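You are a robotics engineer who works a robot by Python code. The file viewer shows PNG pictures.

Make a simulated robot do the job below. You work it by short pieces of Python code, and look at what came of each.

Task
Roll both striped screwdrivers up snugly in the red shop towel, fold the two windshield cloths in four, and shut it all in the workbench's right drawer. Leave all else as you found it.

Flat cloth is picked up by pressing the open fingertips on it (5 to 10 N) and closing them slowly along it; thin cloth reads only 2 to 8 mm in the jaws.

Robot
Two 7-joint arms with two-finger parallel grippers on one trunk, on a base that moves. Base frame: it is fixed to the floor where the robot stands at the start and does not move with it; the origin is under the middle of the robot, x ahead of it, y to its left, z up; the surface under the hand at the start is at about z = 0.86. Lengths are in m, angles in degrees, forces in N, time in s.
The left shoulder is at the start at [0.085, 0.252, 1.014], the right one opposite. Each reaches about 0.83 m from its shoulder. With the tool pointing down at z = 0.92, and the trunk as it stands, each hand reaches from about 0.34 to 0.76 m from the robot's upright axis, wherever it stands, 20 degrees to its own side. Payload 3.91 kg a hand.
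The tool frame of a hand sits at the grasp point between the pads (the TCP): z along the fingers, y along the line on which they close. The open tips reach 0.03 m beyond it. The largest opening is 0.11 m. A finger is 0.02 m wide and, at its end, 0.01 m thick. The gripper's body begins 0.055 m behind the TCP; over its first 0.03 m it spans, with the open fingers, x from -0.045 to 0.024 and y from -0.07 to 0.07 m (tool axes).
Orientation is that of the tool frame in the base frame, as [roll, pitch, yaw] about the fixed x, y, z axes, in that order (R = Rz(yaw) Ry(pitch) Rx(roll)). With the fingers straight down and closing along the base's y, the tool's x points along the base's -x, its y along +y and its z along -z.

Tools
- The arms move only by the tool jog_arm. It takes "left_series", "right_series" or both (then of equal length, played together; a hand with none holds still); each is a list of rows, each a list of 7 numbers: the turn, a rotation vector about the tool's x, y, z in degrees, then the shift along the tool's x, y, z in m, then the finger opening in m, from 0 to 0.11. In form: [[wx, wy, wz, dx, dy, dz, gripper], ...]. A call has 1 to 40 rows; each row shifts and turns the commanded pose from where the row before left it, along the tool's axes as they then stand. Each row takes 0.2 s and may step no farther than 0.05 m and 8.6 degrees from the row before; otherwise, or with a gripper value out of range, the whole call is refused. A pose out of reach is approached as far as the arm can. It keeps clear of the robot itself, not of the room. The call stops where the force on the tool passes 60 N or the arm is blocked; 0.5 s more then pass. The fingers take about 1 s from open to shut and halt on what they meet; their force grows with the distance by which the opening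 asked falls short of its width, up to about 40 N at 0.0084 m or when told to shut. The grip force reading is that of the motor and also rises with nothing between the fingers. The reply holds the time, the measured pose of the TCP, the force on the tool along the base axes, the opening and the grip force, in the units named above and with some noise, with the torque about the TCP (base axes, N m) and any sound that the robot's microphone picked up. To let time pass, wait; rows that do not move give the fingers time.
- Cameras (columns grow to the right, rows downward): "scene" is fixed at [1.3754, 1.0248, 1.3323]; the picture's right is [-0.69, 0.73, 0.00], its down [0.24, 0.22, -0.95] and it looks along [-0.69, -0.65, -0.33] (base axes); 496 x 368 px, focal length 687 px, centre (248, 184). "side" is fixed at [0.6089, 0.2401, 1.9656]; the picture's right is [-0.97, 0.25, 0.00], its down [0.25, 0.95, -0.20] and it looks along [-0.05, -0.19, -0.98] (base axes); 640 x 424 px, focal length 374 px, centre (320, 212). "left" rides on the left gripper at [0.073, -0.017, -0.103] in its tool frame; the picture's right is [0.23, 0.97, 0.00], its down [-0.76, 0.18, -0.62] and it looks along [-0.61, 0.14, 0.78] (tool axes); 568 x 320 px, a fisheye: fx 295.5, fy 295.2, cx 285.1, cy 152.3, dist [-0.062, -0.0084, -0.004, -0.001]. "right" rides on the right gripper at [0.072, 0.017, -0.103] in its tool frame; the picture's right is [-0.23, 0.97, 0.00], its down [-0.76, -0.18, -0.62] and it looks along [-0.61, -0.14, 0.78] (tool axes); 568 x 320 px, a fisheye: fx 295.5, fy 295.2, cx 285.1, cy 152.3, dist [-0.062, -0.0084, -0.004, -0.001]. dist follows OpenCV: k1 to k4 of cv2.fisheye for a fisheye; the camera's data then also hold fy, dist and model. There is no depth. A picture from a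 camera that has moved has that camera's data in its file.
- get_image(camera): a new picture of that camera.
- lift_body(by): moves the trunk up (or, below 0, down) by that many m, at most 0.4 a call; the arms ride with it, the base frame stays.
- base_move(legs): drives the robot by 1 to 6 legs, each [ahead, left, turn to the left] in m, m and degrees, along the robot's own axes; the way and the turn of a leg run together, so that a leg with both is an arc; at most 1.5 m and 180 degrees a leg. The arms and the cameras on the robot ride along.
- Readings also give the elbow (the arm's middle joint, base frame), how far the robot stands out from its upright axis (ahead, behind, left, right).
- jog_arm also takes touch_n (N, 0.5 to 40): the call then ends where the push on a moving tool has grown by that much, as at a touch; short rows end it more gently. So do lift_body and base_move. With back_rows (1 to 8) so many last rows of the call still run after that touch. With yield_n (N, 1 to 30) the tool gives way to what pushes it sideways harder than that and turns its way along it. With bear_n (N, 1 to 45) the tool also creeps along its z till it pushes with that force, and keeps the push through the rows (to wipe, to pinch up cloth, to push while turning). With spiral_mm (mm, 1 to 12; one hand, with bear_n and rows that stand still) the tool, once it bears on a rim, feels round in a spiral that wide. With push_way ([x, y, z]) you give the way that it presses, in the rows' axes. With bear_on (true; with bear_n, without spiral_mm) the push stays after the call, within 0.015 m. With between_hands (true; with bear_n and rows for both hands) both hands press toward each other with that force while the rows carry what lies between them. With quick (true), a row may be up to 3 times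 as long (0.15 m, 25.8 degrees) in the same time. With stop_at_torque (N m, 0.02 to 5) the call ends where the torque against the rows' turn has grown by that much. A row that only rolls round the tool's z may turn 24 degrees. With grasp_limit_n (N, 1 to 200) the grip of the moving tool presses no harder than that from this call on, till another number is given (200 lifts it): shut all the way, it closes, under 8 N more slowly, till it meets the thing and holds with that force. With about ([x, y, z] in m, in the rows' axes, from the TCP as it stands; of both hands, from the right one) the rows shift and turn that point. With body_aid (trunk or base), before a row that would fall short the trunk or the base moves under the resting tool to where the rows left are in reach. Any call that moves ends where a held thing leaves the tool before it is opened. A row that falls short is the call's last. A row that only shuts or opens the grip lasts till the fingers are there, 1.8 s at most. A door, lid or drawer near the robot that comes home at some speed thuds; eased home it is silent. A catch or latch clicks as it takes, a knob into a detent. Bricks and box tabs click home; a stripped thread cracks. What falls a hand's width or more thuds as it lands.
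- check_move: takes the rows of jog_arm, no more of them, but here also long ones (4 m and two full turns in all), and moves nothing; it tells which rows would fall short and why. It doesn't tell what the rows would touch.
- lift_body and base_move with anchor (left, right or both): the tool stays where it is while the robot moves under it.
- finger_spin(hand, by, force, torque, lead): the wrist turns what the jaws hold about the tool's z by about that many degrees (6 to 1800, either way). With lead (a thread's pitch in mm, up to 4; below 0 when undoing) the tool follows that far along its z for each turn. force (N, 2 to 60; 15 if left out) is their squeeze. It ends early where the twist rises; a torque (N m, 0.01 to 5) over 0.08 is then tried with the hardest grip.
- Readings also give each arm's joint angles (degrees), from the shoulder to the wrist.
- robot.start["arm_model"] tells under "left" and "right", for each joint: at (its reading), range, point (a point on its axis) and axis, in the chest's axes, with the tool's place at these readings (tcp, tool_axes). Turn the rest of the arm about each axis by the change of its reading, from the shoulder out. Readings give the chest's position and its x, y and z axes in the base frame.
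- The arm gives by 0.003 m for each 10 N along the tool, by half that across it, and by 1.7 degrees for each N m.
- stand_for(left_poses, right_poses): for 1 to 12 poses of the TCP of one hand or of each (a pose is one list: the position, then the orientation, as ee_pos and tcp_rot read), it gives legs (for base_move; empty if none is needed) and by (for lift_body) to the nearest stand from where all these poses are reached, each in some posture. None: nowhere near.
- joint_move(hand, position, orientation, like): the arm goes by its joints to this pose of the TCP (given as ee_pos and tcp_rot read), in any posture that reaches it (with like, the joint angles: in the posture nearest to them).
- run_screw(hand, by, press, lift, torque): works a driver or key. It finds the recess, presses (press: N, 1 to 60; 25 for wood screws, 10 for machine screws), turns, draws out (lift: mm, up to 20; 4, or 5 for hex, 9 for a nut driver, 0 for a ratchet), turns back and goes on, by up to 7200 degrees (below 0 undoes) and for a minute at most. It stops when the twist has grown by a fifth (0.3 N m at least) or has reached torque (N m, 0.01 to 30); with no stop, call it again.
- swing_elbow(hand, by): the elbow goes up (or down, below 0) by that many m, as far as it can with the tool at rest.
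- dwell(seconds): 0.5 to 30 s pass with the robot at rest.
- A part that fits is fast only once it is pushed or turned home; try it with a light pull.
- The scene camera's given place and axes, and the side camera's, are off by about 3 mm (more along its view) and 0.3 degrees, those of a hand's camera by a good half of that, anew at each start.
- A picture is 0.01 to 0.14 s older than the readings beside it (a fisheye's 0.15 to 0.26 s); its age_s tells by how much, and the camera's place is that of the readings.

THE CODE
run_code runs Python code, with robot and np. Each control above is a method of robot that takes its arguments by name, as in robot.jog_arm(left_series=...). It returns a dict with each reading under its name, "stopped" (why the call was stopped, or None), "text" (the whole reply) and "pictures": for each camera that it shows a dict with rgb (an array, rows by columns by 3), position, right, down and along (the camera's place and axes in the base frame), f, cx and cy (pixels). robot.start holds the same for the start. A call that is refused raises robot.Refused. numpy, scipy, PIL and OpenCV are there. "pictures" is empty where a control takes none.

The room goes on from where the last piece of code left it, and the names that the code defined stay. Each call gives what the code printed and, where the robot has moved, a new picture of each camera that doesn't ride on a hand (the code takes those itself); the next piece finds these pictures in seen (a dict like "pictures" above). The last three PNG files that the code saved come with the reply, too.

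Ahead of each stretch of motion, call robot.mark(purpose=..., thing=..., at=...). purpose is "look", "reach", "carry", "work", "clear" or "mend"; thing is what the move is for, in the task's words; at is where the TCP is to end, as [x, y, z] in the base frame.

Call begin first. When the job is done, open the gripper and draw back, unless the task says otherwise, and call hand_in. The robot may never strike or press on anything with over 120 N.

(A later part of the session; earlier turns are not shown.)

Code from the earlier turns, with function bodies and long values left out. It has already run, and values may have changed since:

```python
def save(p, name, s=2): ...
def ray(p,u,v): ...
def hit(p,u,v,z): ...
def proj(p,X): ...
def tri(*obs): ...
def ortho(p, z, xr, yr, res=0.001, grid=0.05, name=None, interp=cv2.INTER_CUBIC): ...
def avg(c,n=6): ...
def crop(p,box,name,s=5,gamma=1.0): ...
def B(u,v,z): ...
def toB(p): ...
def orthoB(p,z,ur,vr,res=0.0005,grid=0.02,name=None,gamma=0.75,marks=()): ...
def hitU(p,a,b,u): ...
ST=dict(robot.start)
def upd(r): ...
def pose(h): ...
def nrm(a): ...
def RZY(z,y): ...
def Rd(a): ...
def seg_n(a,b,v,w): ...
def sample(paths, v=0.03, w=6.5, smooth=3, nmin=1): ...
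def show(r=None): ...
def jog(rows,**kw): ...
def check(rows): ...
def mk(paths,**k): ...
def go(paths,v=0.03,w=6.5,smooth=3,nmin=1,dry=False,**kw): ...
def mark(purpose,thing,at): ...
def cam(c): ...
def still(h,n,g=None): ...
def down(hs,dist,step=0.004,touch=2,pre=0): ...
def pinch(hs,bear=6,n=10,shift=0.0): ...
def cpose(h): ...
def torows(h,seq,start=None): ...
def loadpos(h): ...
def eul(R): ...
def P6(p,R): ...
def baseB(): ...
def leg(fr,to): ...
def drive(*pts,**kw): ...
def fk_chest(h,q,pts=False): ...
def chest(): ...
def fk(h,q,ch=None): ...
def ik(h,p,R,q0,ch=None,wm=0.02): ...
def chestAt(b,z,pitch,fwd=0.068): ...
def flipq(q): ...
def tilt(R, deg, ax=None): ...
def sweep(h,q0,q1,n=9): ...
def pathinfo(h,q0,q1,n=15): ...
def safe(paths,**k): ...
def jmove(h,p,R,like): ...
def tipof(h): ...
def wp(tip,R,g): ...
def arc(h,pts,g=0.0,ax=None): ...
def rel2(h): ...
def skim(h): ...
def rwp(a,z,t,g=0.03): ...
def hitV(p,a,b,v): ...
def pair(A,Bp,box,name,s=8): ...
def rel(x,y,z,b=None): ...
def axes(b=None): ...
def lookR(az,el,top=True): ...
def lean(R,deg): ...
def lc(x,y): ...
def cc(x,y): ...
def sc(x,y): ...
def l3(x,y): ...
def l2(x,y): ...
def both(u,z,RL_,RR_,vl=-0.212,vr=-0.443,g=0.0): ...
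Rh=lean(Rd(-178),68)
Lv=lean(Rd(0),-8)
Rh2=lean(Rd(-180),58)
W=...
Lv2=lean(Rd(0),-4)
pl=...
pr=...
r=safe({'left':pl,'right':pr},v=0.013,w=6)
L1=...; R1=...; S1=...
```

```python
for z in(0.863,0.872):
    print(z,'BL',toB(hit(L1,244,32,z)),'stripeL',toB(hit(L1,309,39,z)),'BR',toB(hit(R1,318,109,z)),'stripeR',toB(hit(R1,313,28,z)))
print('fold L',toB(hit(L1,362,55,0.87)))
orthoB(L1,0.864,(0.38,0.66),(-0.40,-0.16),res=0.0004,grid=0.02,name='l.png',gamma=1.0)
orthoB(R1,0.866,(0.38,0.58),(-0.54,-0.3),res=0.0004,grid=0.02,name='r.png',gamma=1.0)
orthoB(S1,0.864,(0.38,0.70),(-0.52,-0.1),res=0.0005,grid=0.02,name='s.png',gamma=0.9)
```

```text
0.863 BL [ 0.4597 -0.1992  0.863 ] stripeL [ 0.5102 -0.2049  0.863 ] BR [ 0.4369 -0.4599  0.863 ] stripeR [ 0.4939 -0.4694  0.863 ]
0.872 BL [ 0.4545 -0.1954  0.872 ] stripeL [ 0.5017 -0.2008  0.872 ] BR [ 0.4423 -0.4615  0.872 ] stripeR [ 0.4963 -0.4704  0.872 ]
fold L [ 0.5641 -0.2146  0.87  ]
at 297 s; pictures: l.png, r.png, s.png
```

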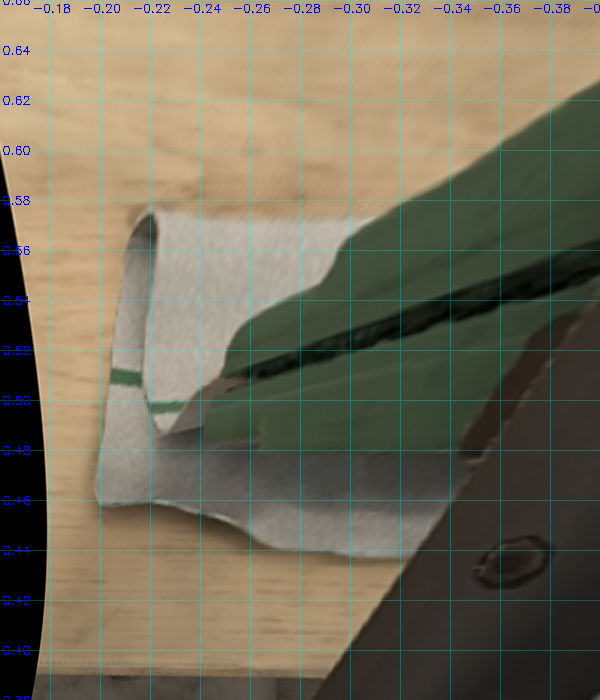

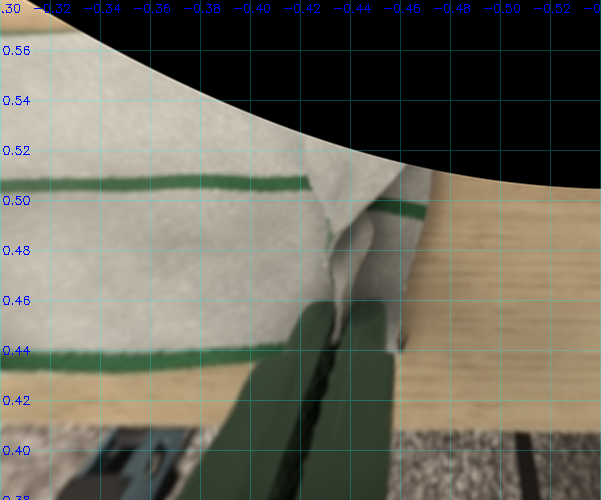

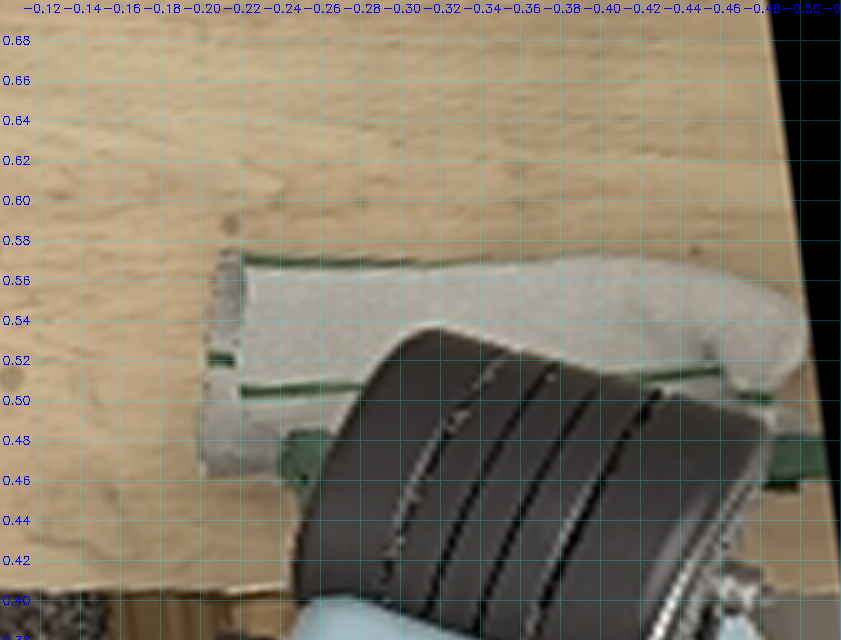

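```python
pl=[wp(B(0.52,-0.218,0.945),tilt(Lv2,-25),0),wp(B(0.61,-0.208,0.955),tilt(Lv2,-15),0),wp(B(0.575,-0.207,0.945),tilt(Lv2,-22),0),wp(B(0.525,-0.207,0.918),tilt(Lv2,-32),0),wp(B(0.485,-0.207,0.888),tilt(Lv2,-40),0)]
pr=[wp(B(0.50,-0.448,0.935),lean(Rd(-98),12),0),wp(B(0.565,-0.436,0.955),lean(Rd(-112),22),0),wp(B(0.54,-0.437,0.945),lean(Rd(-108),20),0),wp(B(0.495,-0.437,0.918),lean(Rd(-100),15),0),wp(B(0.458,-0.437,0.888),lean(Rd(-94),12),0)]
mark('mend','white windshield cloth (line up the first fold)',B(0.466,-0.205,0.91))
r=safe({'left':pl,'right':pr},v=0.013,w=6)
if r:
    L1=avg('left',4); R1=avg('right',4); C1=avg('scene',6); S1=avg('side',6)
    orthoB(L1,0.864,(0.38,0.66),(-0.40,-0.16),res=0.0004,grid=0.02,name='l.png',gamma=1.0)
    orthoB(R1,0.866,(0.38,0.58),(-0.54,-0.3),res=0.0004,grid=0.02,name='r.png',gamma=1.0)
    orthoB(S1,0.864,(0.38,0.70),(-0.52,-0.1),res=0.0005,grid=0.02,name='s.png',gamma=0.9)
```

```text
left B [ 0.4655 -0.2056  0.9104] z [ 0.64 -0.07 -0.76] y [ 0.76 -0.    0.64] F [ 0.1 -0.1  0.5] op 0.002 gf 39.4 q [115.9, -1.2, -133.2, 123.4, 39.1, -76.0, 54.7]
right B [ 0.4577 -0.4425  0.9172] z [-0.    0.21 -0.98] y [-0.07 -0.98 -0.21] F [0.2 0.3 0.8] op 0.0026 gf 40.4 q [112.8, 53.2, -122.7, 121.0, -94.4, 54.1, 67.0]
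t 302.7 base B [ 0.0922 -0.2047] head -2.8 chest [ 0.104  -0.2075  1.2309] stopped None
at 303 s; pictures: scene, side, l.png, r.png, s.png
```

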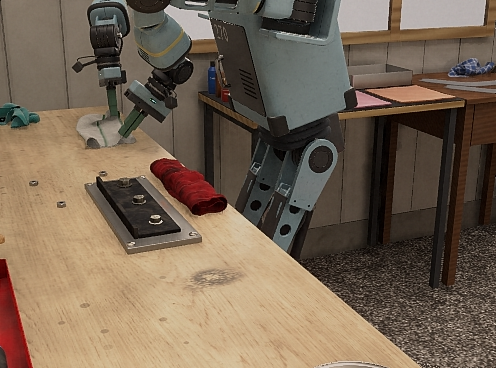

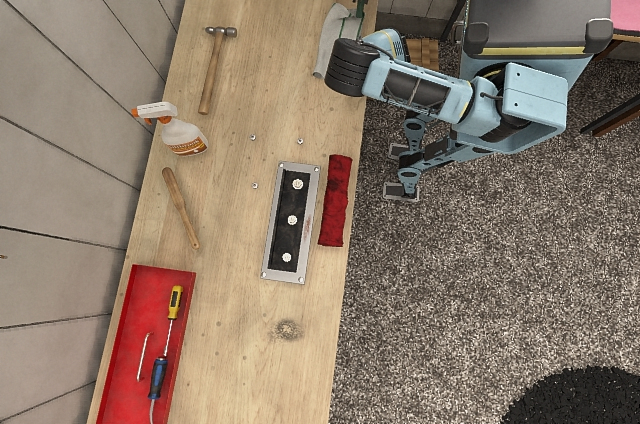

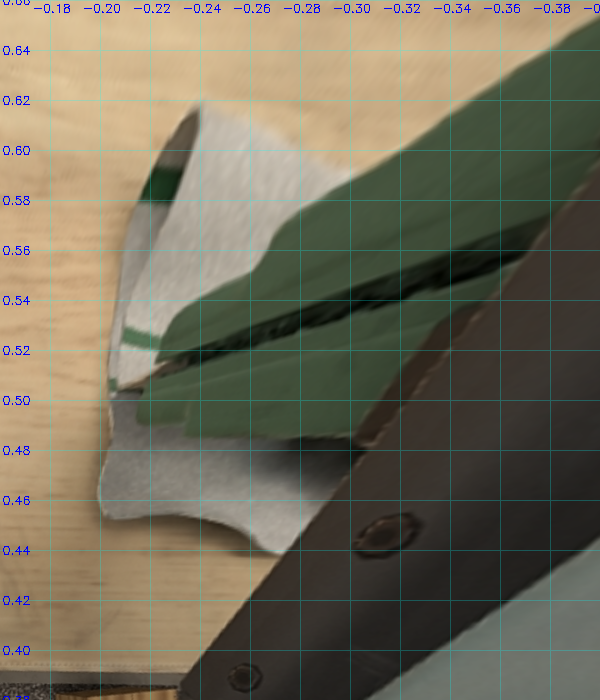

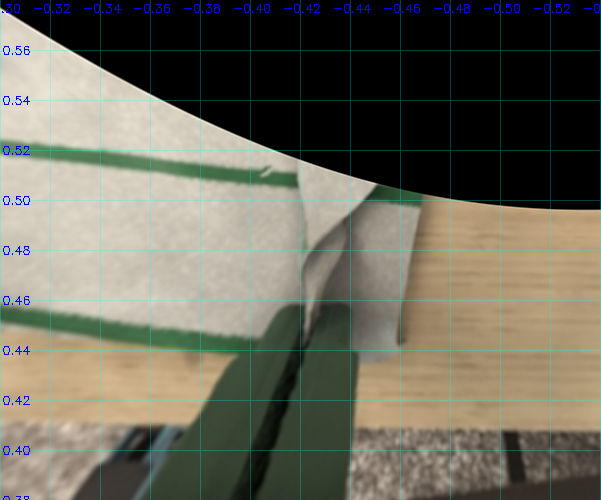

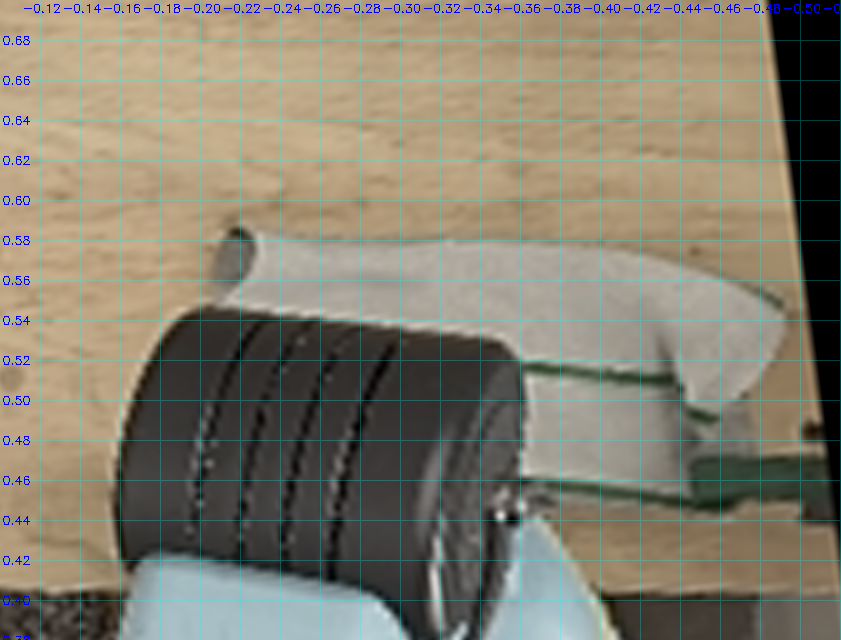

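```python
RLe=tilt(Lv2,-40); RRe=Rd(-92)
pl=[wp(B(0.462,-0.208,0.874),RLe,0)]
pr=[wp(B(0.447,-0.439,0.870),RRe,0)]
mark('work','white windshield cloth (first fold, set down)',pl[0][0])
r=safe({'left':pl,'right':pr},v=0.008,w=5,smooth=2)
dzl=RLe.apply([0,0,1])
mark('clear','white windshield cloth',B(0.42,-0.19,0.97))
pl=[wp(B(0.462,-0.208,0.876),RLe,0.016),wp(B(0.462,-0.208,0.876)-0.025*dzl,RLe,0.016),wp(B(0.44,-0.20,0.93),tilt(Lv2,-30),0.02)]
pr=[wp(B(0.447,-0.454,0.8685),RRe,0.03),wp(B(0.447,-0.478,0.868),RRe,0.03),wp(B(0.447,-0.503,0.869),RRe,0.03)]
r=safe({'left':pl,'right':pr},v=[0.004,0.008,0.014],w=5,smooth=2)
if r:
    L1=avg('left',4); R1=avg('right',4); C1=avg('scene',6); S1=avg('side',6); crop(C1,(40,60,180,170),'c.png',7,0.8)
    save(L1,'l.png',2); save(R1,'r.png',2)
```

```text
left B [ 0.4425 -0.2061  0.8965] z [ 0.64 -0.07 -0.76] y [0.77 0.   0.64] F [ 0.3 -0.1  0.5] op 0.002 gf 39.9 q [113.2, -3.8, -134.2, 124.3, 38.2, -79.3, 58.6]
right B [ 0.4477 -0.4392  0.9   ] z [ 0.  0. -1.] y [-0.03 -1.   -0.  ] F [0.3 0.3 0.8] op 0.0026 gf 39.4 q [112.1, 45.4, -124.8, 122.0, -102.6, 62.2, 77.2]
t 304.1 base B [ 0.0922 -0.2047] head -2.8 chest [ 0.104  -0.2076  1.2313] stopped None
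left B [ 0.4251 -0.198   0.956 ] z [ 0.5  -0.07 -0.86] y [ 0.87 -0.    0.5 ] F [0.1 0.1 0.5] op 0.0211 gf 0.0 q [122.0, 3.9, -125.2, 131.6, 52.7, -72.0, 50.1]
right B [ 0.4461 -0.5032  0.8979] z [ 0.  0. -1.] y [-0.04 -1.   -0.  ] F [0.5 0.2 0.6] op 0.0304 gf 0.0 q [111.1, 57.0, -124.0, 121.6, -103.3, 63.6, 65.9]
t 306.6 base B [ 0.0922 -0.2047] head -2.8 chest [ 0.104  -0.2074  1.2314] stopped None
at 307 s; pictures: scene, side, c.png, l.png, r.png
```

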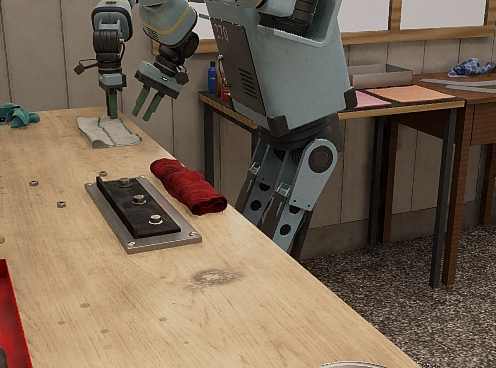

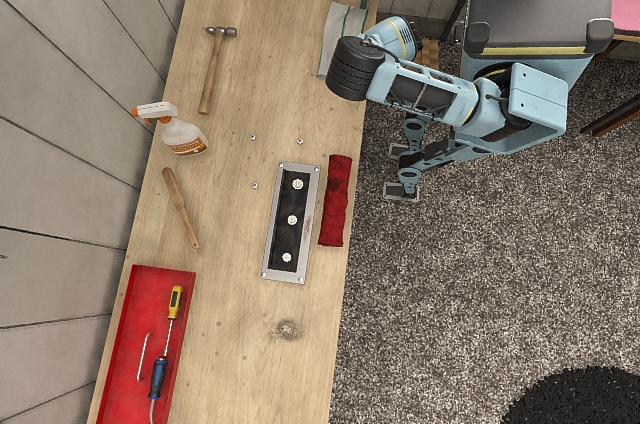

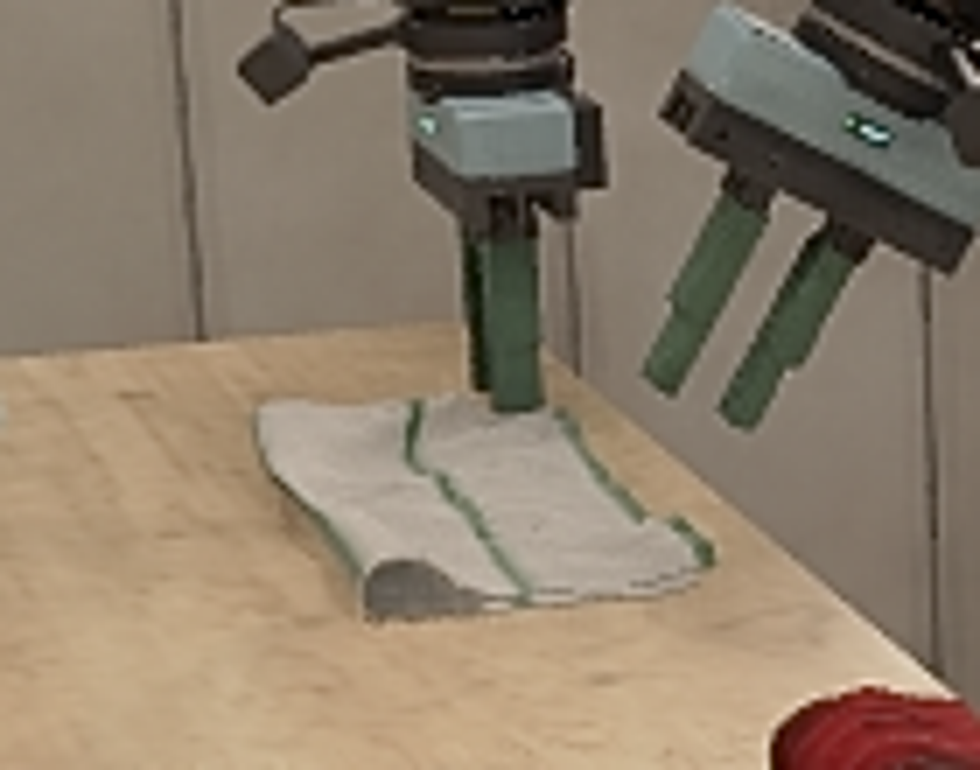

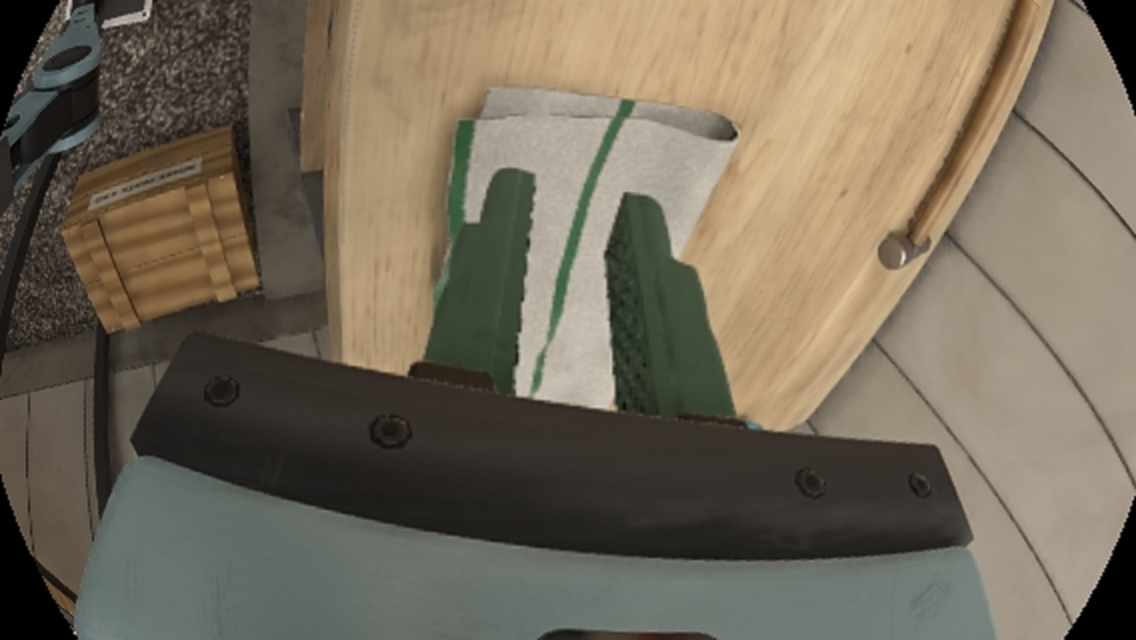

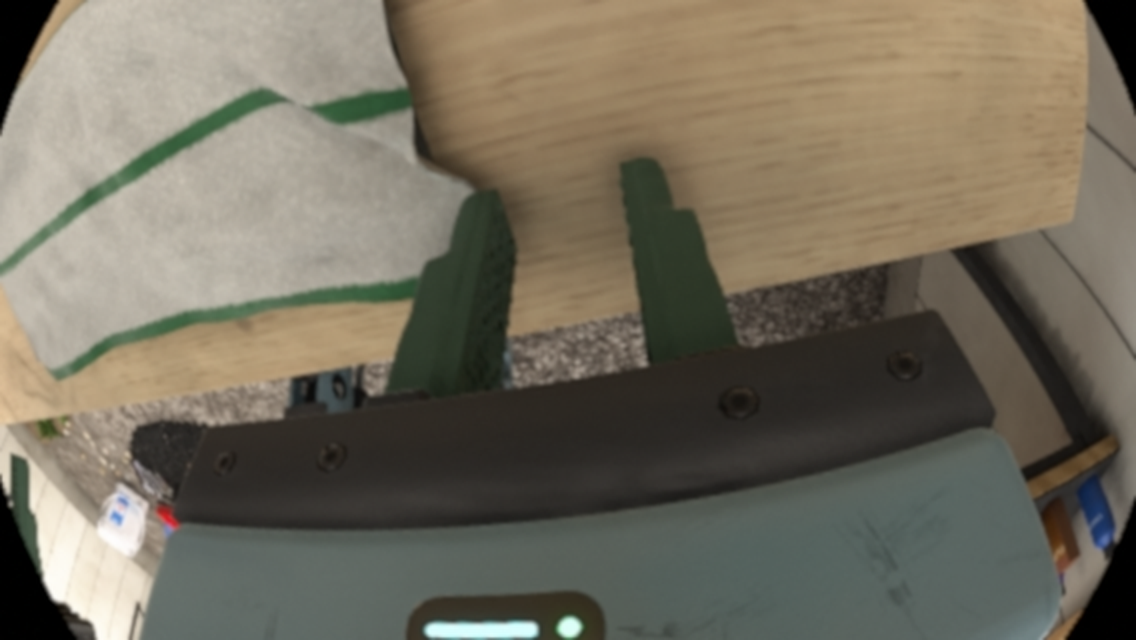

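```python
orthoB(L1,0.864,(0.38,0.62),(-0.36,-0.16),res=0.0003,grid=0.02,name='l.png',gamma=1.0)
orthoB(R1,0.867,(0.38,0.56),(-0.54,-0.3),res=0.0004,grid=0.02,name='r.png',gamma=1.0)
orthoB(S1,0.864,(0.38,0.62),(-0.52,-0.16),res=0.0004,grid=0.02,name='s.png',gamma=0.9)
```

```text
at 307 s; pictures: l.png, r.png, s.png
```

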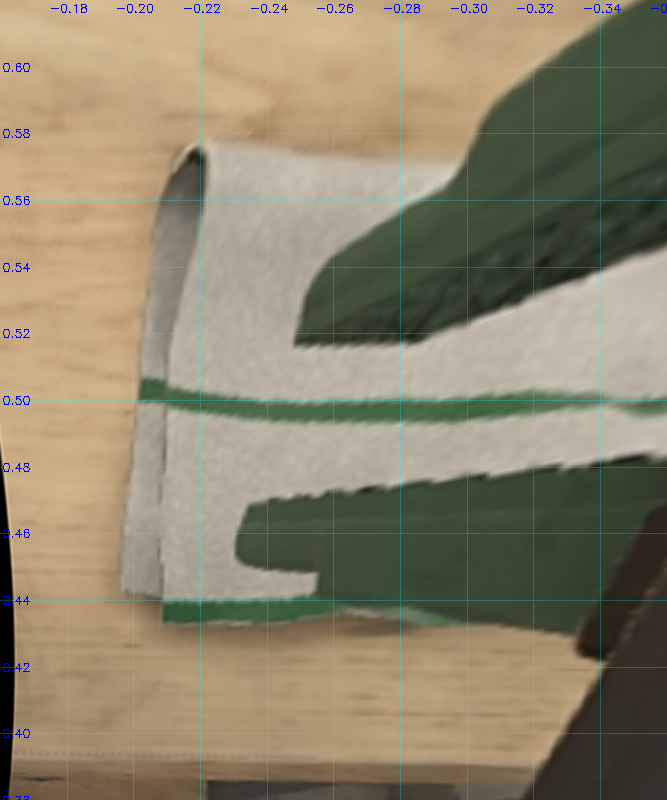

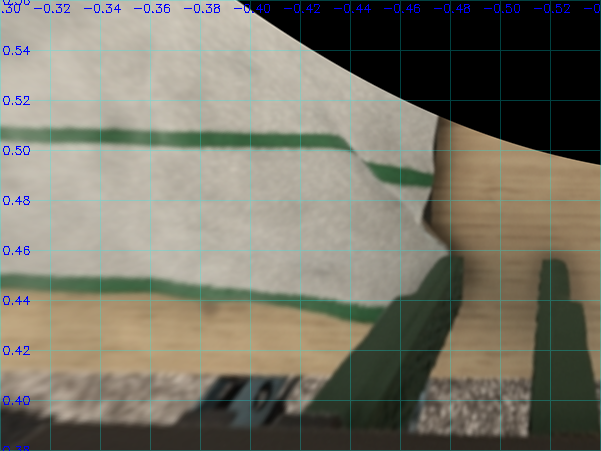

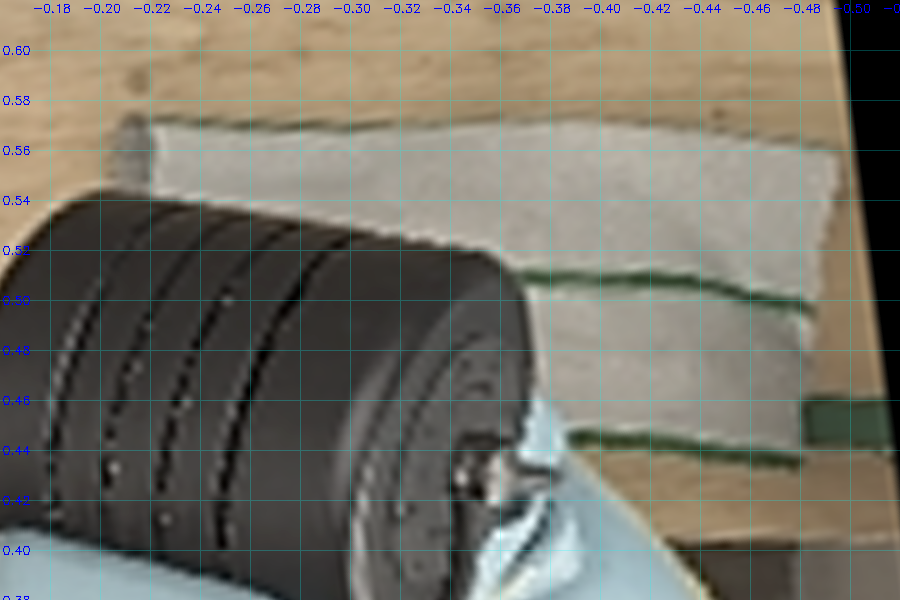

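```python
R2=Rd(-92.5)
pr=[(B(0.455,-0.50,0.935),R2,0.03),(B(0.485,-0.40,0.965),R2,0.032),(B(0.507,-0.26,0.955),R2,0.032),(B(0.507,-0.23,0.935),R2,0.032)]
pl=[(B(0.44,-0.15,1.0),tilt(Lv2,-20),0.025),(B(0.47,-0.04,1.04),lean(Rd(0),-20),0.035),(B(0.50,0.04,1.05),lean(Rd(0),-35),0.04),(B(0.50,0.05,1.05),lean(Rd(0),-38),0.04)]
mark('reach','white windshield cloth, left end (second fold)',B(0.507,-0.23,0.895))
r=safe({'left':pl,'right':pr},v=0.028,w=6)
if r:
    L1=avg('left',4); R1=avg('right',6); S1=avg('side',6)
    save(L1,'l.png',2)
    orthoB(R1,0.867,(0.40,0.60),(-0.42,-0.16),res=0.0003,grid=0.02,name='r.png',gamma=1.0)
    orthoB(S1,0.864,(0.38,0.62),(-0.52,-0.16),res=0.0004,grid=0.02,name='s.png',gamma=0.9)
```

```text
left B [0.5006 0.0502 1.0511] z [-0.   -0.61 -0.79] y [ 1. -0. -0.] F [-0.1  0.2  0.5] op 0.0389 gf 0.1 q [127.8, 74.8, -120.3, 116.9, 123.9, -56.6, -59.6]
right B [ 0.5078 -0.2291  0.9352] z [-0. -0. -1.] y [-0.04 -1.    0.  ] F [0.3 0.3 0.5] op 0.0333 gf 0.0 q [108.0, 10.8, -110.5, 96.8, -89.6, 70.0, 85.0]
t 310.3 base B [ 0.0922 -0.2047] head -2.8 chest [ 0.1044 -0.2074  1.2309] stopped None
at 310 s; pictures: scene, side, l.png, r.png, s.png
```

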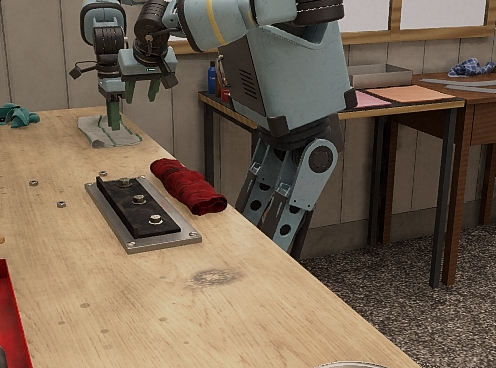

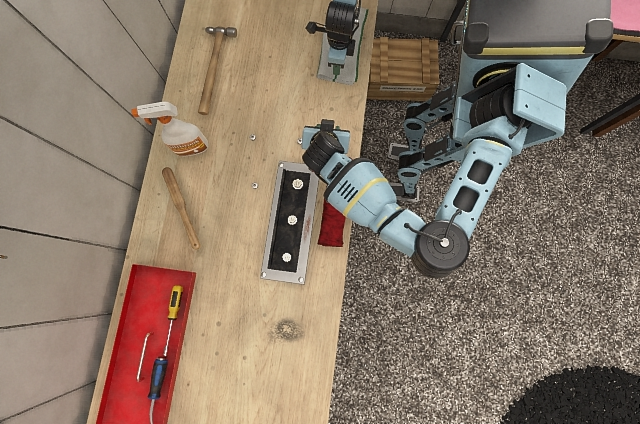

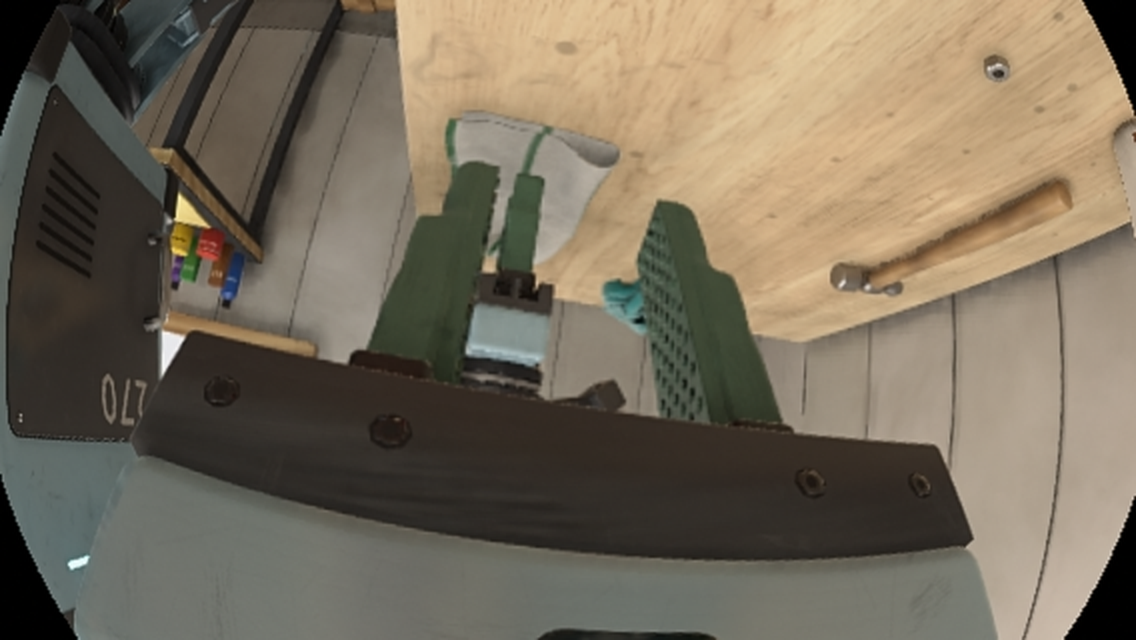

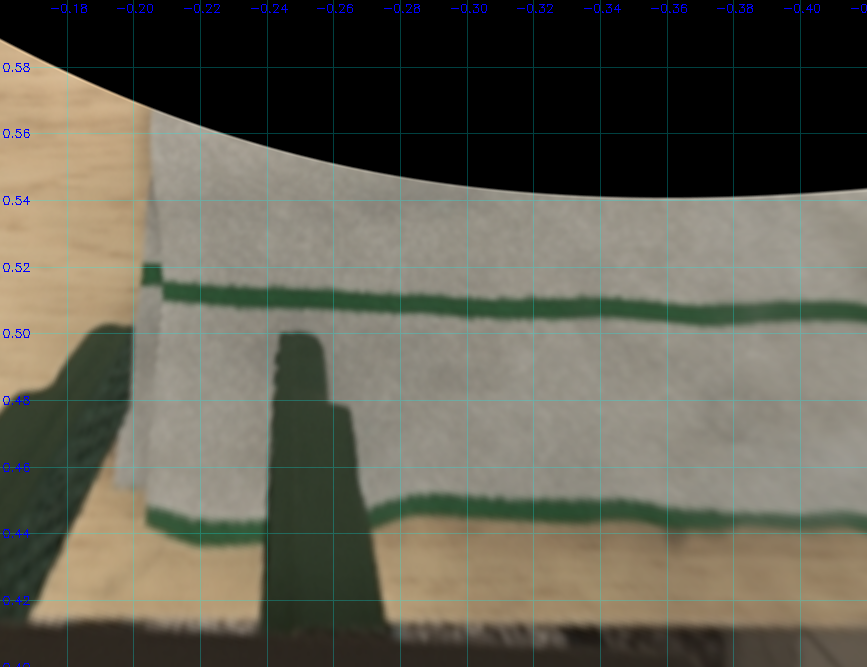

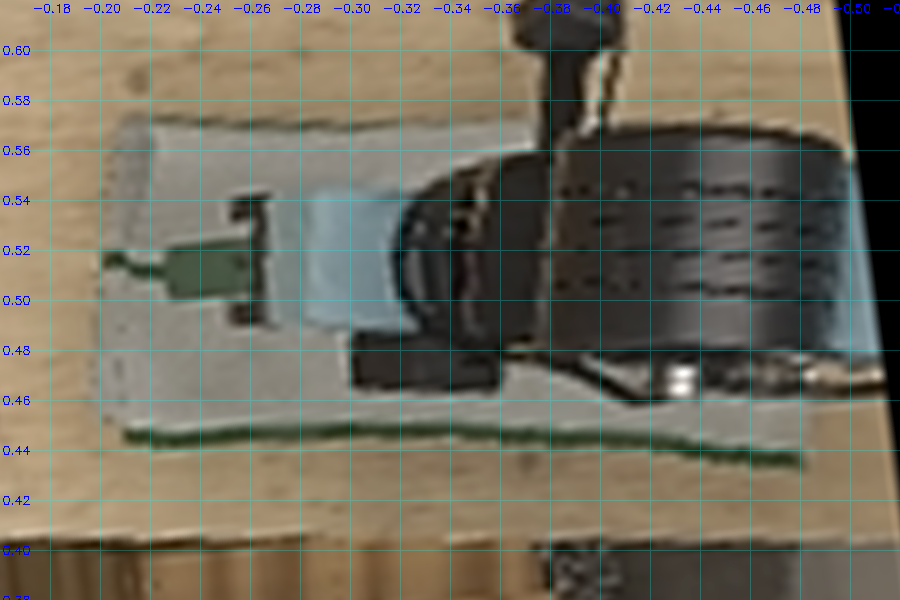

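```python
r=safe({'right':[(B(0.511,-0.2305,0.905),R2,0.033)]},v=0.015,smooth=2)
r=down(['right'],0.016,0.002,2)
mark('work','white windshield cloth (pinch both layers)',B(0.511,-0.244,0.894))
r=jog({'right':still('right',4)},bear_n=8)
r=pinch(['right'],8,9,shift=0.014)
mark('work','white windshield cloth (second fold)',B(0.50,-0.425,0.90))
r=safe({'right':[wp(B(0.511,-0.25,0.885),R2,0),wp(B(0.51,-0.268,0.912),R2,0)]},v=0.012,smooth=2)
L1=avg('left',4); R1=avg('right',4); C1=avg('scene',4)
crop(L1,(190,20,350,160),'l.png',6); save(R1,'r.png',2)
```

```text
left B [0.5005 0.05   1.0512] z [-0.   -0.61 -0.79] y [ 1. -0. -0.] F [0.1 0.1 0.4] op 0.0389 gf 0.0 q [127.9, 74.8, -120.3, 116.9, 123.8, -56.6, -59.5]
right B [ 0.5111 -0.2308  0.9045] z [-0. -0. -1.] y [-0.04 -1.    0.  ] F [0.3 0.3 0.5] op 0.0333 gf 0.1 q [104.9, 10.1, -112.2, 94.2, -92.1, 67.9, 84.2]
t 311.6 base B [ 0.0922 -0.2047] head -2.8 chest [ 0.1043 -0.2075  1.2309] stopped None
left B [0.5005 0.05   1.051 ] z [-0.   -0.61 -0.79] y [ 1. -0. -0.] F [-0.1  0.2  0.4] op 0.0389 gf 0.1 q [127.8, 74.8, -120.3, 116.9, 123.8, -56.6, -59.5]
right B [ 0.5107 -0.2311  0.8947] z [-0. -0. -1.] y [-0.04 -1.    0.  ] F [0.4 0.2 1.6] op 0.0333 gf 0.1 q [103.8, 9.9, -112.7, 93.6, -93.0, 67.3, 84.2]
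t 313.5 base B [ 0.0922 -0.2047] head -2.8 chest [ 0.1042 -0.2075  1.2309] stopped stopped in row 7 (right hand): the force on the tool changed by as much as was asked; the commanded pose now lies on the row's line, as far along as the tool got
left B [0.5002 0.0502 1.051 ] z [-0.   -0.61 -0.79] y [ 1. -0. -0.] F [-0.1  0.2  0.4] op 0.0389 gf 0.0 q [127.8, 74.8, -120.3, 116.9, 123.8, -56.6, -59.5]
right B [ 0.5104 -0.2432  0.8941] z [-0.    0.01 -1.  ] y [-0.04 -1.   -0.01] F [-0.2  2.2  7.7] op 0.0 gf 5.7 q [103.9, 12.1, -112.9, 95.3, -93.6, 66.8, 83.8]
t 317.2 base B [ 0.0922 -0.2047] head -2.8 chest [ 0.104  -0.2072  1.2309] stopped None
left B [0.5004 0.05   1.0516] z [-0.   -0.61 -0.79] y [ 1. -0.  0.] F [0.  0.2 0.3] op 0.0389 gf 0.0 q [127.9, 74.8, -120.3, 117.0, 123.8, -56.6, -59.5]
right B [ 0.5107 -0.2538  0.9171] z [ 0.01 -0.   -1.  ] y [-0.04 -1.    0.  ] F [0.1 0.2 0.2] op 0.0 gf 6.1 q [106.4, 14.2, -111.9, 98.3, -92.6, 68.5, 84.1]
t 318.0 base B [ 0.0922 -0.2047] head -2.8 chest [ 0.1041 -0.2076  1.2309] stopped stopped in row 3 (right hand): the held thing left the tool; the commanded pose is now the measured one
at 318 s; pictures: scene, side, l.png, r.png
```

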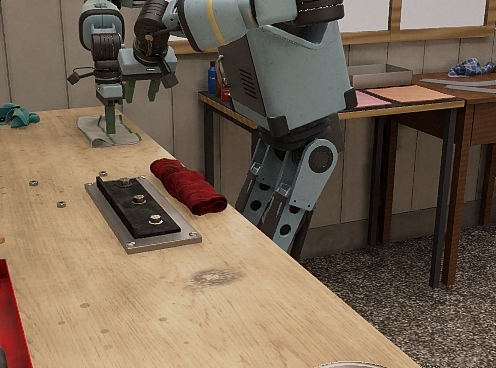

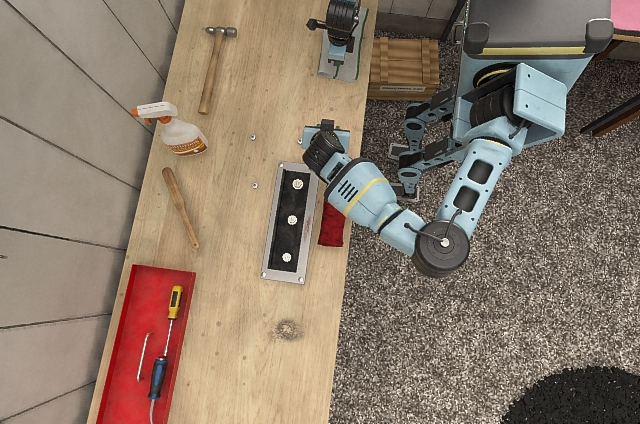

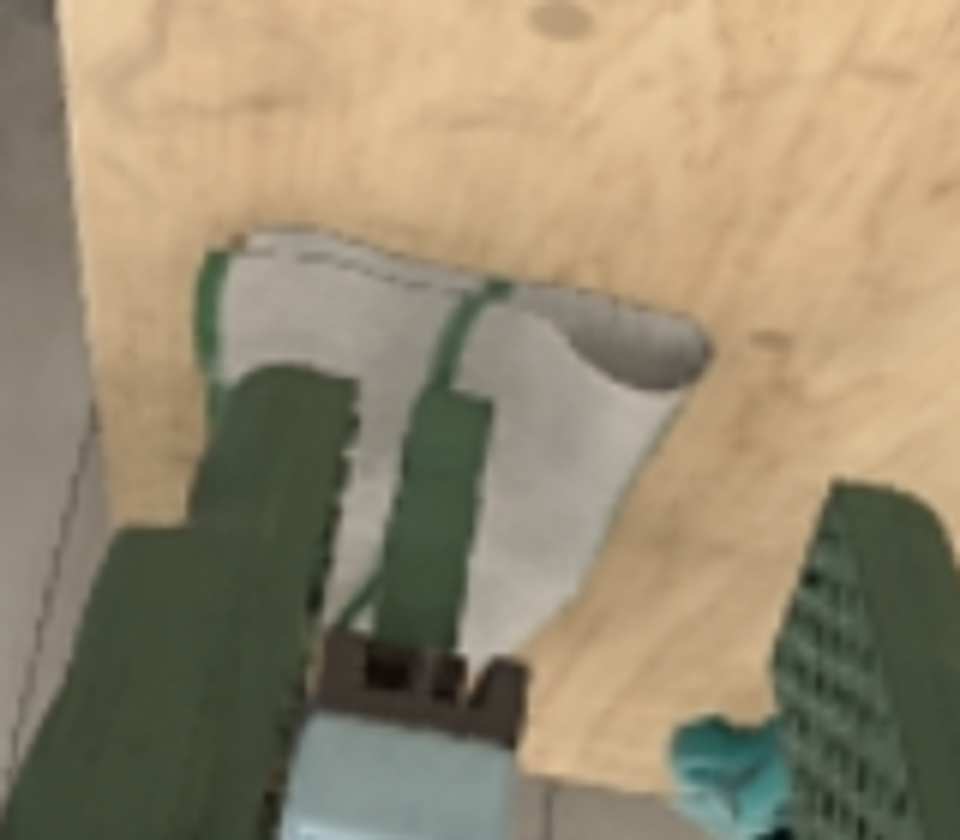

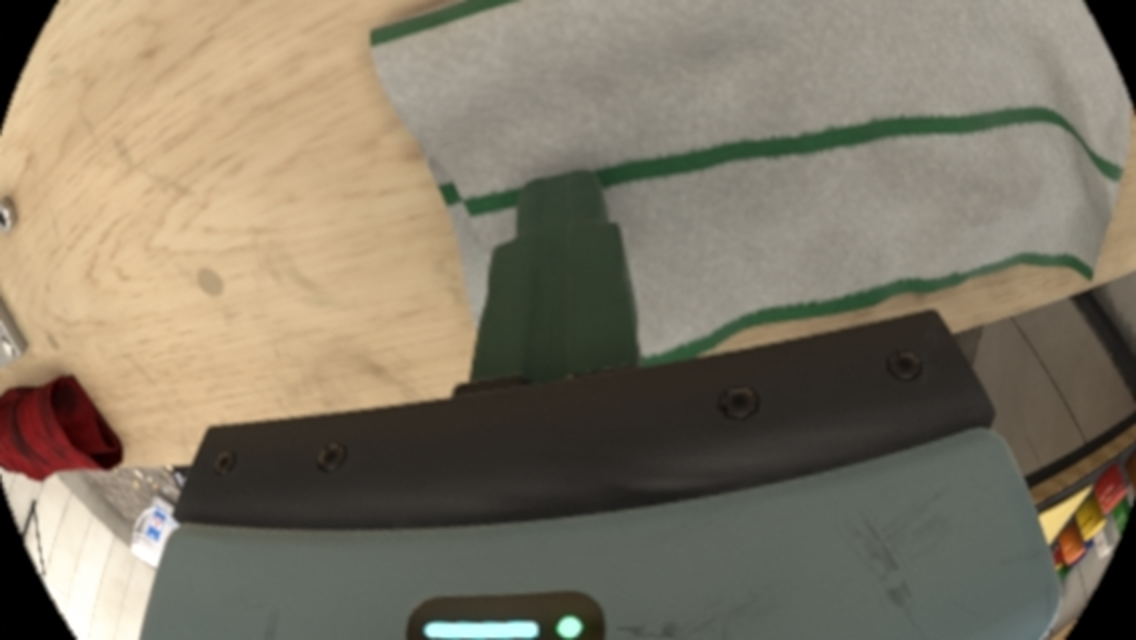

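```python
orthoB(R1,0.867,(0.40,0.60),(-0.42,-0.16),res=0.0003,grid=0.02,name='r0.png',gamma=1.0)
mark('mend','white windshield cloth, left end (pinch missed)',B(0.511,-0.2335,0.894))
r=safe({'right':[(B(0.511,-0.24,0.912),R2,0.025),(B(0.511,-0.2335,0.903),R2,0.037)]},v=0.006,smooth=2)
r=jog({'right':still('right',2)}); F0=np.array(ST['right_wrist_force']); T0_=np.array(ST['right_torque'])
r=down(['right'],0.014,0.002,2)
r=jog({'right':still('right',6)},bear_n=8); show(r)
def lp(h,F0,T0):
    p,R=pose(h); F=R.inv().apply(np.array(ST[h+'_wrist_force'],float)-F0); T=R.inv().apply(np.array(ST[h+'_torque'],float)-T0)
    return dict(F=F.round(2),T=T.round(3), y=round((T[0]+0.03*F[1])/F[2],4), x=round((0.03*F[0]-T[1])/F[2],4))
print(lp('right',F0,T0_), loadpos('right'))
L1=avg('left',4); R1=avg('right',4); crop(L1,(190,20,350,160),'l.png',6); save(R1,'r.png',2)
```

```text
left B [0.5004 0.0498 1.0518] z [-0.   -0.61 -0.79] y [ 1. -0.  0.] F [-0.1  0.3  0. ] op 0.0389 gf 0.2 q [127.9, 74.8, -120.2, 117.0, 123.8, -56.6, -59.5]
right B [ 0.5115 -0.2335  0.9027] z [-0. -0. -1.] y [-0.04 -1.    0.  ] F [-0.   0.3  0. ] op 0.037 gf 0.1 q [104.3, 10.6, -111.9, 94.4, -92.9, 68.1, 84.2]
t 319.6 base B [ 0.0922 -0.2047] head -2.8 chest [ 0.1042 -0.2076  1.2309] stopped None
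left B [0.5003 0.0497 1.0516] z [-0.   -0.61 -0.79] y [ 1. -0. -0.] F [-0.   0.3  0.3] op 0.0389 gf 0.0 q [127.9, 74.8, -120.3, 117.0, 123.8, -56.6, -59.5]
right B [ 0.5114 -0.2332  0.8939] z [-0. -0. -1.] y [-0.04 -1.    0.  ] F [0.3 0.2 0.8] op 0.037 gf 0.1 q [103.4, 10.4, -112.3, 93.8, -93.7, 67.6, 84.3]
t 321.9 base B [ 0.0922 -0.2047] head -2.8 chest [ 0.1042 -0.2076  1.2309] stopped stopped in row 7 (right hand): the force on the tool changed by as much as was asked; the commanded pose now lies on the row's line, as far along as the tool got
left B [0.4999 0.0497 1.0516] z [-0.   -0.61 -0.79] y [ 1. -0. -0.] F [0.4 0.4 0.2] op 0.0389 gf 0.0 q [127.9, 74.8, -120.3, 117.0, 123.8, -56.6, -59.5]
right B [ 0.5115 -0.233   0.8934] z [ 0. -0. -1.] y [-0.04 -1.    0.  ] F [-0.7 -0.9  7.8] op 0.037 gf 0.4 q [103.3, 10.2, -112.3, 93.6, -93.7, 67.7, 84.2]
t 323.2 base B [ 0.0922 -0.2047] head -2.8 chest [ 0.1038 -0.2076  1.2309] stopped None
{'F': array([-1.02,  1.38, -7.5 ]), 'T': array([-0.113,  0.019, -0.   ]), 'y': np.float64(0.0095), 'x': np.float64(0.0065)} {'F': array([-0.65,  0.99, -7.8 ]), 'y': np.float64(0.0162), 'x': np.float64(-0.0011)}
at 323 s; pictures: scene, side, r0.png, l.png, r.png
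```

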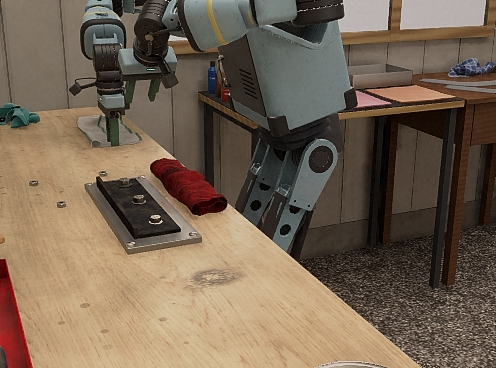

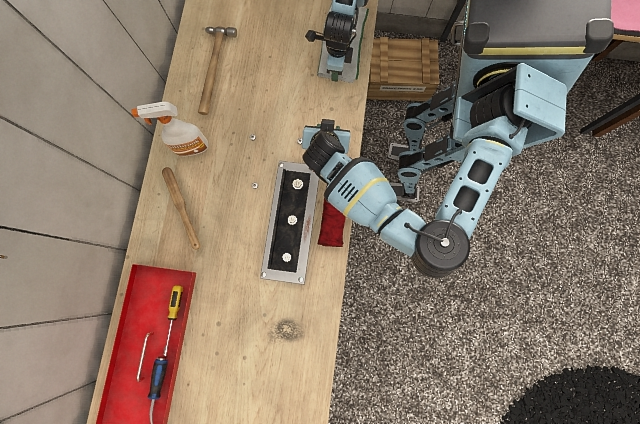

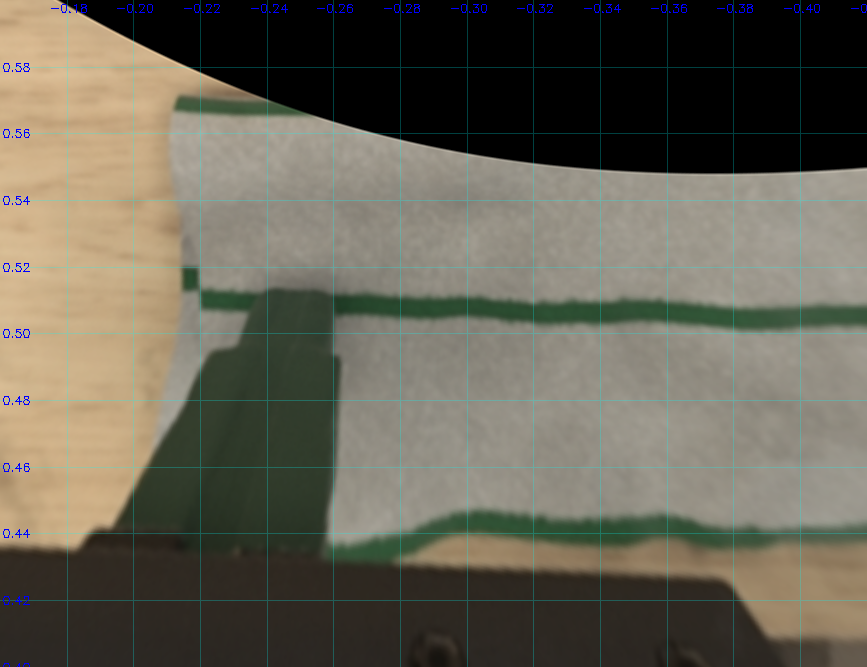

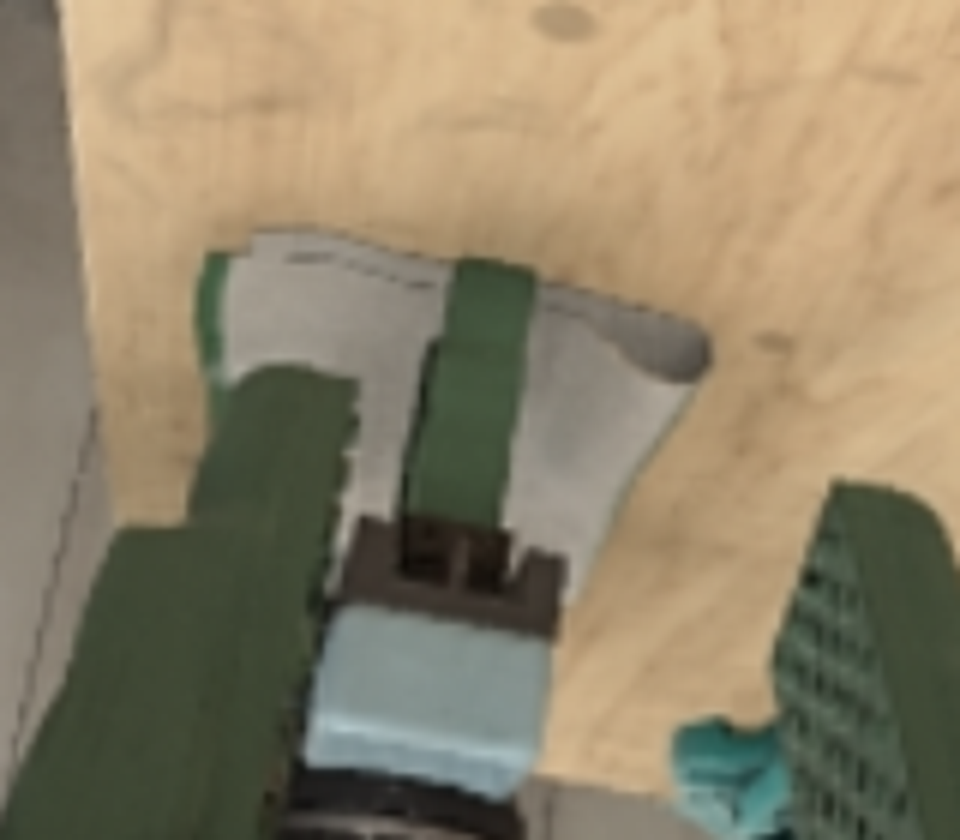

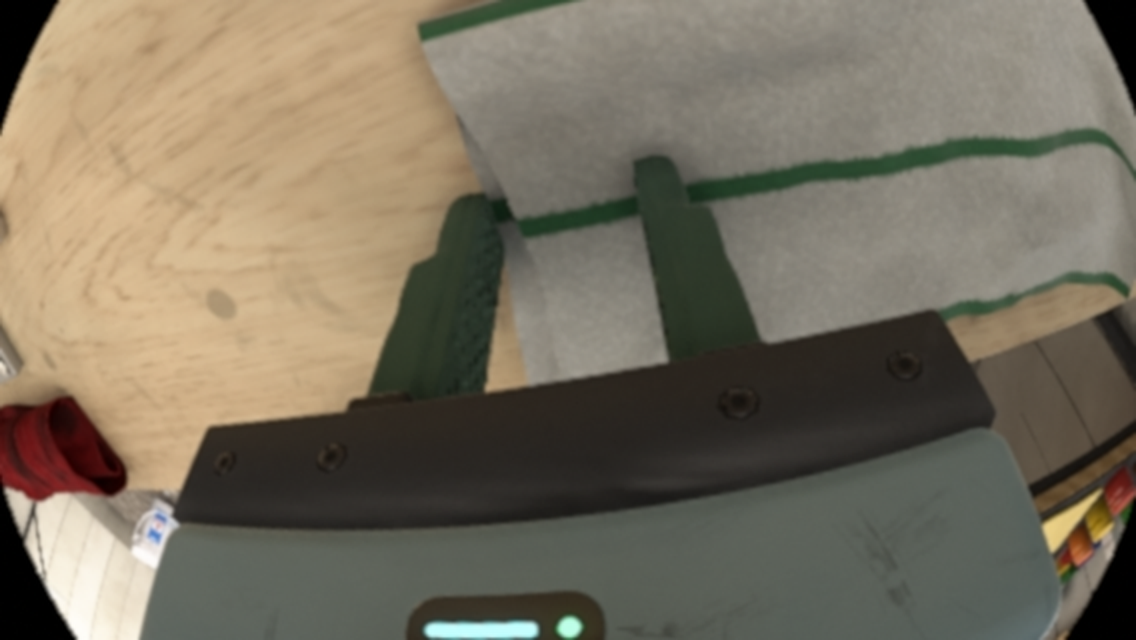

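```python
r=safe({'right':[(B(0.511,-0.234,0.901),R2,0.039),(B(0.511,-0.251,0.901),R2,0.046)]},v=0.008,smooth=2)
r=down(['right'],0.012,0.002,2)
r=jog({'right':still('right',4)},bear_n=8); print(lp('right',F0,T0_))
gs=np.linspace(0.046,0.028,7)[1:]
r=jog({'right':[[0,0,0,0,0.0013,0,float(g)] for g in gs]+still('right',1,0.028)},bear_n=8); show(r); print(lp('right',F0,T0_))
L1=avg('left',4); R1=avg('right',4); crop(L1,(190,20,350,160),'l.png',6); save(R1,'r.png',2)
```

```text
left B [0.5003 0.0498 1.0519] z [-0.   -0.61 -0.79] y [ 1. -0.  0.] F [0.1 0.4 0.1] op 0.0389 gf 0.2 q [127.9, 74.8, -120.2, 117.0, 123.8, -56.6, -59.5]
right B [ 0.5107 -0.2517  0.9001] z [-0.    0.01 -1.  ] y [-0.04 -1.   -0.01] F [0.1 0.4 0.3] op 0.0449 gf 0.1 q [104.2, 13.8, -112.2, 96.6, -93.6, 67.6, 83.4]
t 324.5 base B [ 0.0922 -0.2047] head -2.8 chest [ 0.1042 -0.2076  1.2309] stopped None
left B [0.5003 0.0498 1.0517] z [-0.   -0.61 -0.79] y [ 1. -0. -0.] F [0.1 0.4 0.3] op 0.0389 gf 0.0 q [127.9, 74.8, -120.3, 117.0, 123.8, -56.6, -59.5]
right B [ 0.5104 -0.2516  0.8947] z [-0.    0.01 -1.  ] y [-0.04 -1.   -0.01] F [0.3 0.1 1.3] op 0.0449 gf 0.1 q [103.6, 13.6, -112.4, 96.2, -94.0, 67.3, 83.4]
t 326.0 base B [ 0.0922 -0.2047] head -2.8 chest [ 0.1042 -0.2075  1.2309] stopped stopped in row 5 (right hand): the force on the tool changed by as much as was asked; the commanded pose now lies on the row's line, as far along as the tool got
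{'F': array([-0.54,  1.94, -7.51]), 'T': array([ 0.112,  0.004, -0.01 ]), 'y': np.float64(-0.0226), 'x': np.float64(0.0027)}
left B [0.5    0.05   1.0518] z [-0.   -0.61 -0.79] y [ 1. -0.  0.] F [0.3 0.3 0.1] op 0.0389 gf 0.2 q [127.9, 74.8, -120.3, 117.0, 123.8, -56.6, -59.5]
right B [ 0.5108 -0.2575  0.8938] z [ 0.    0.01 -1.  ] y [-0.04 -1.   -0.01] F [0.2 1.8 8.8] op 0.0284 gf 1.0 q [103.5, 14.8, -112.6, 97.1, -94.8, 66.7, 83.3]
t 328.7 base B [ 0.0922 -0.2047] head -2.8 chest [ 0.1038 -0.2072  1.2309] stopped None
{'F': array([-0.2 , -1.54, -8.48]), 'T': array([ 0.151,  0.019, -0.01 ]), 'y': np.float64(-0.0124), 'x': np.float64(0.0029)}
at 329 s; pictures: scene, side, l.png, r.png
```

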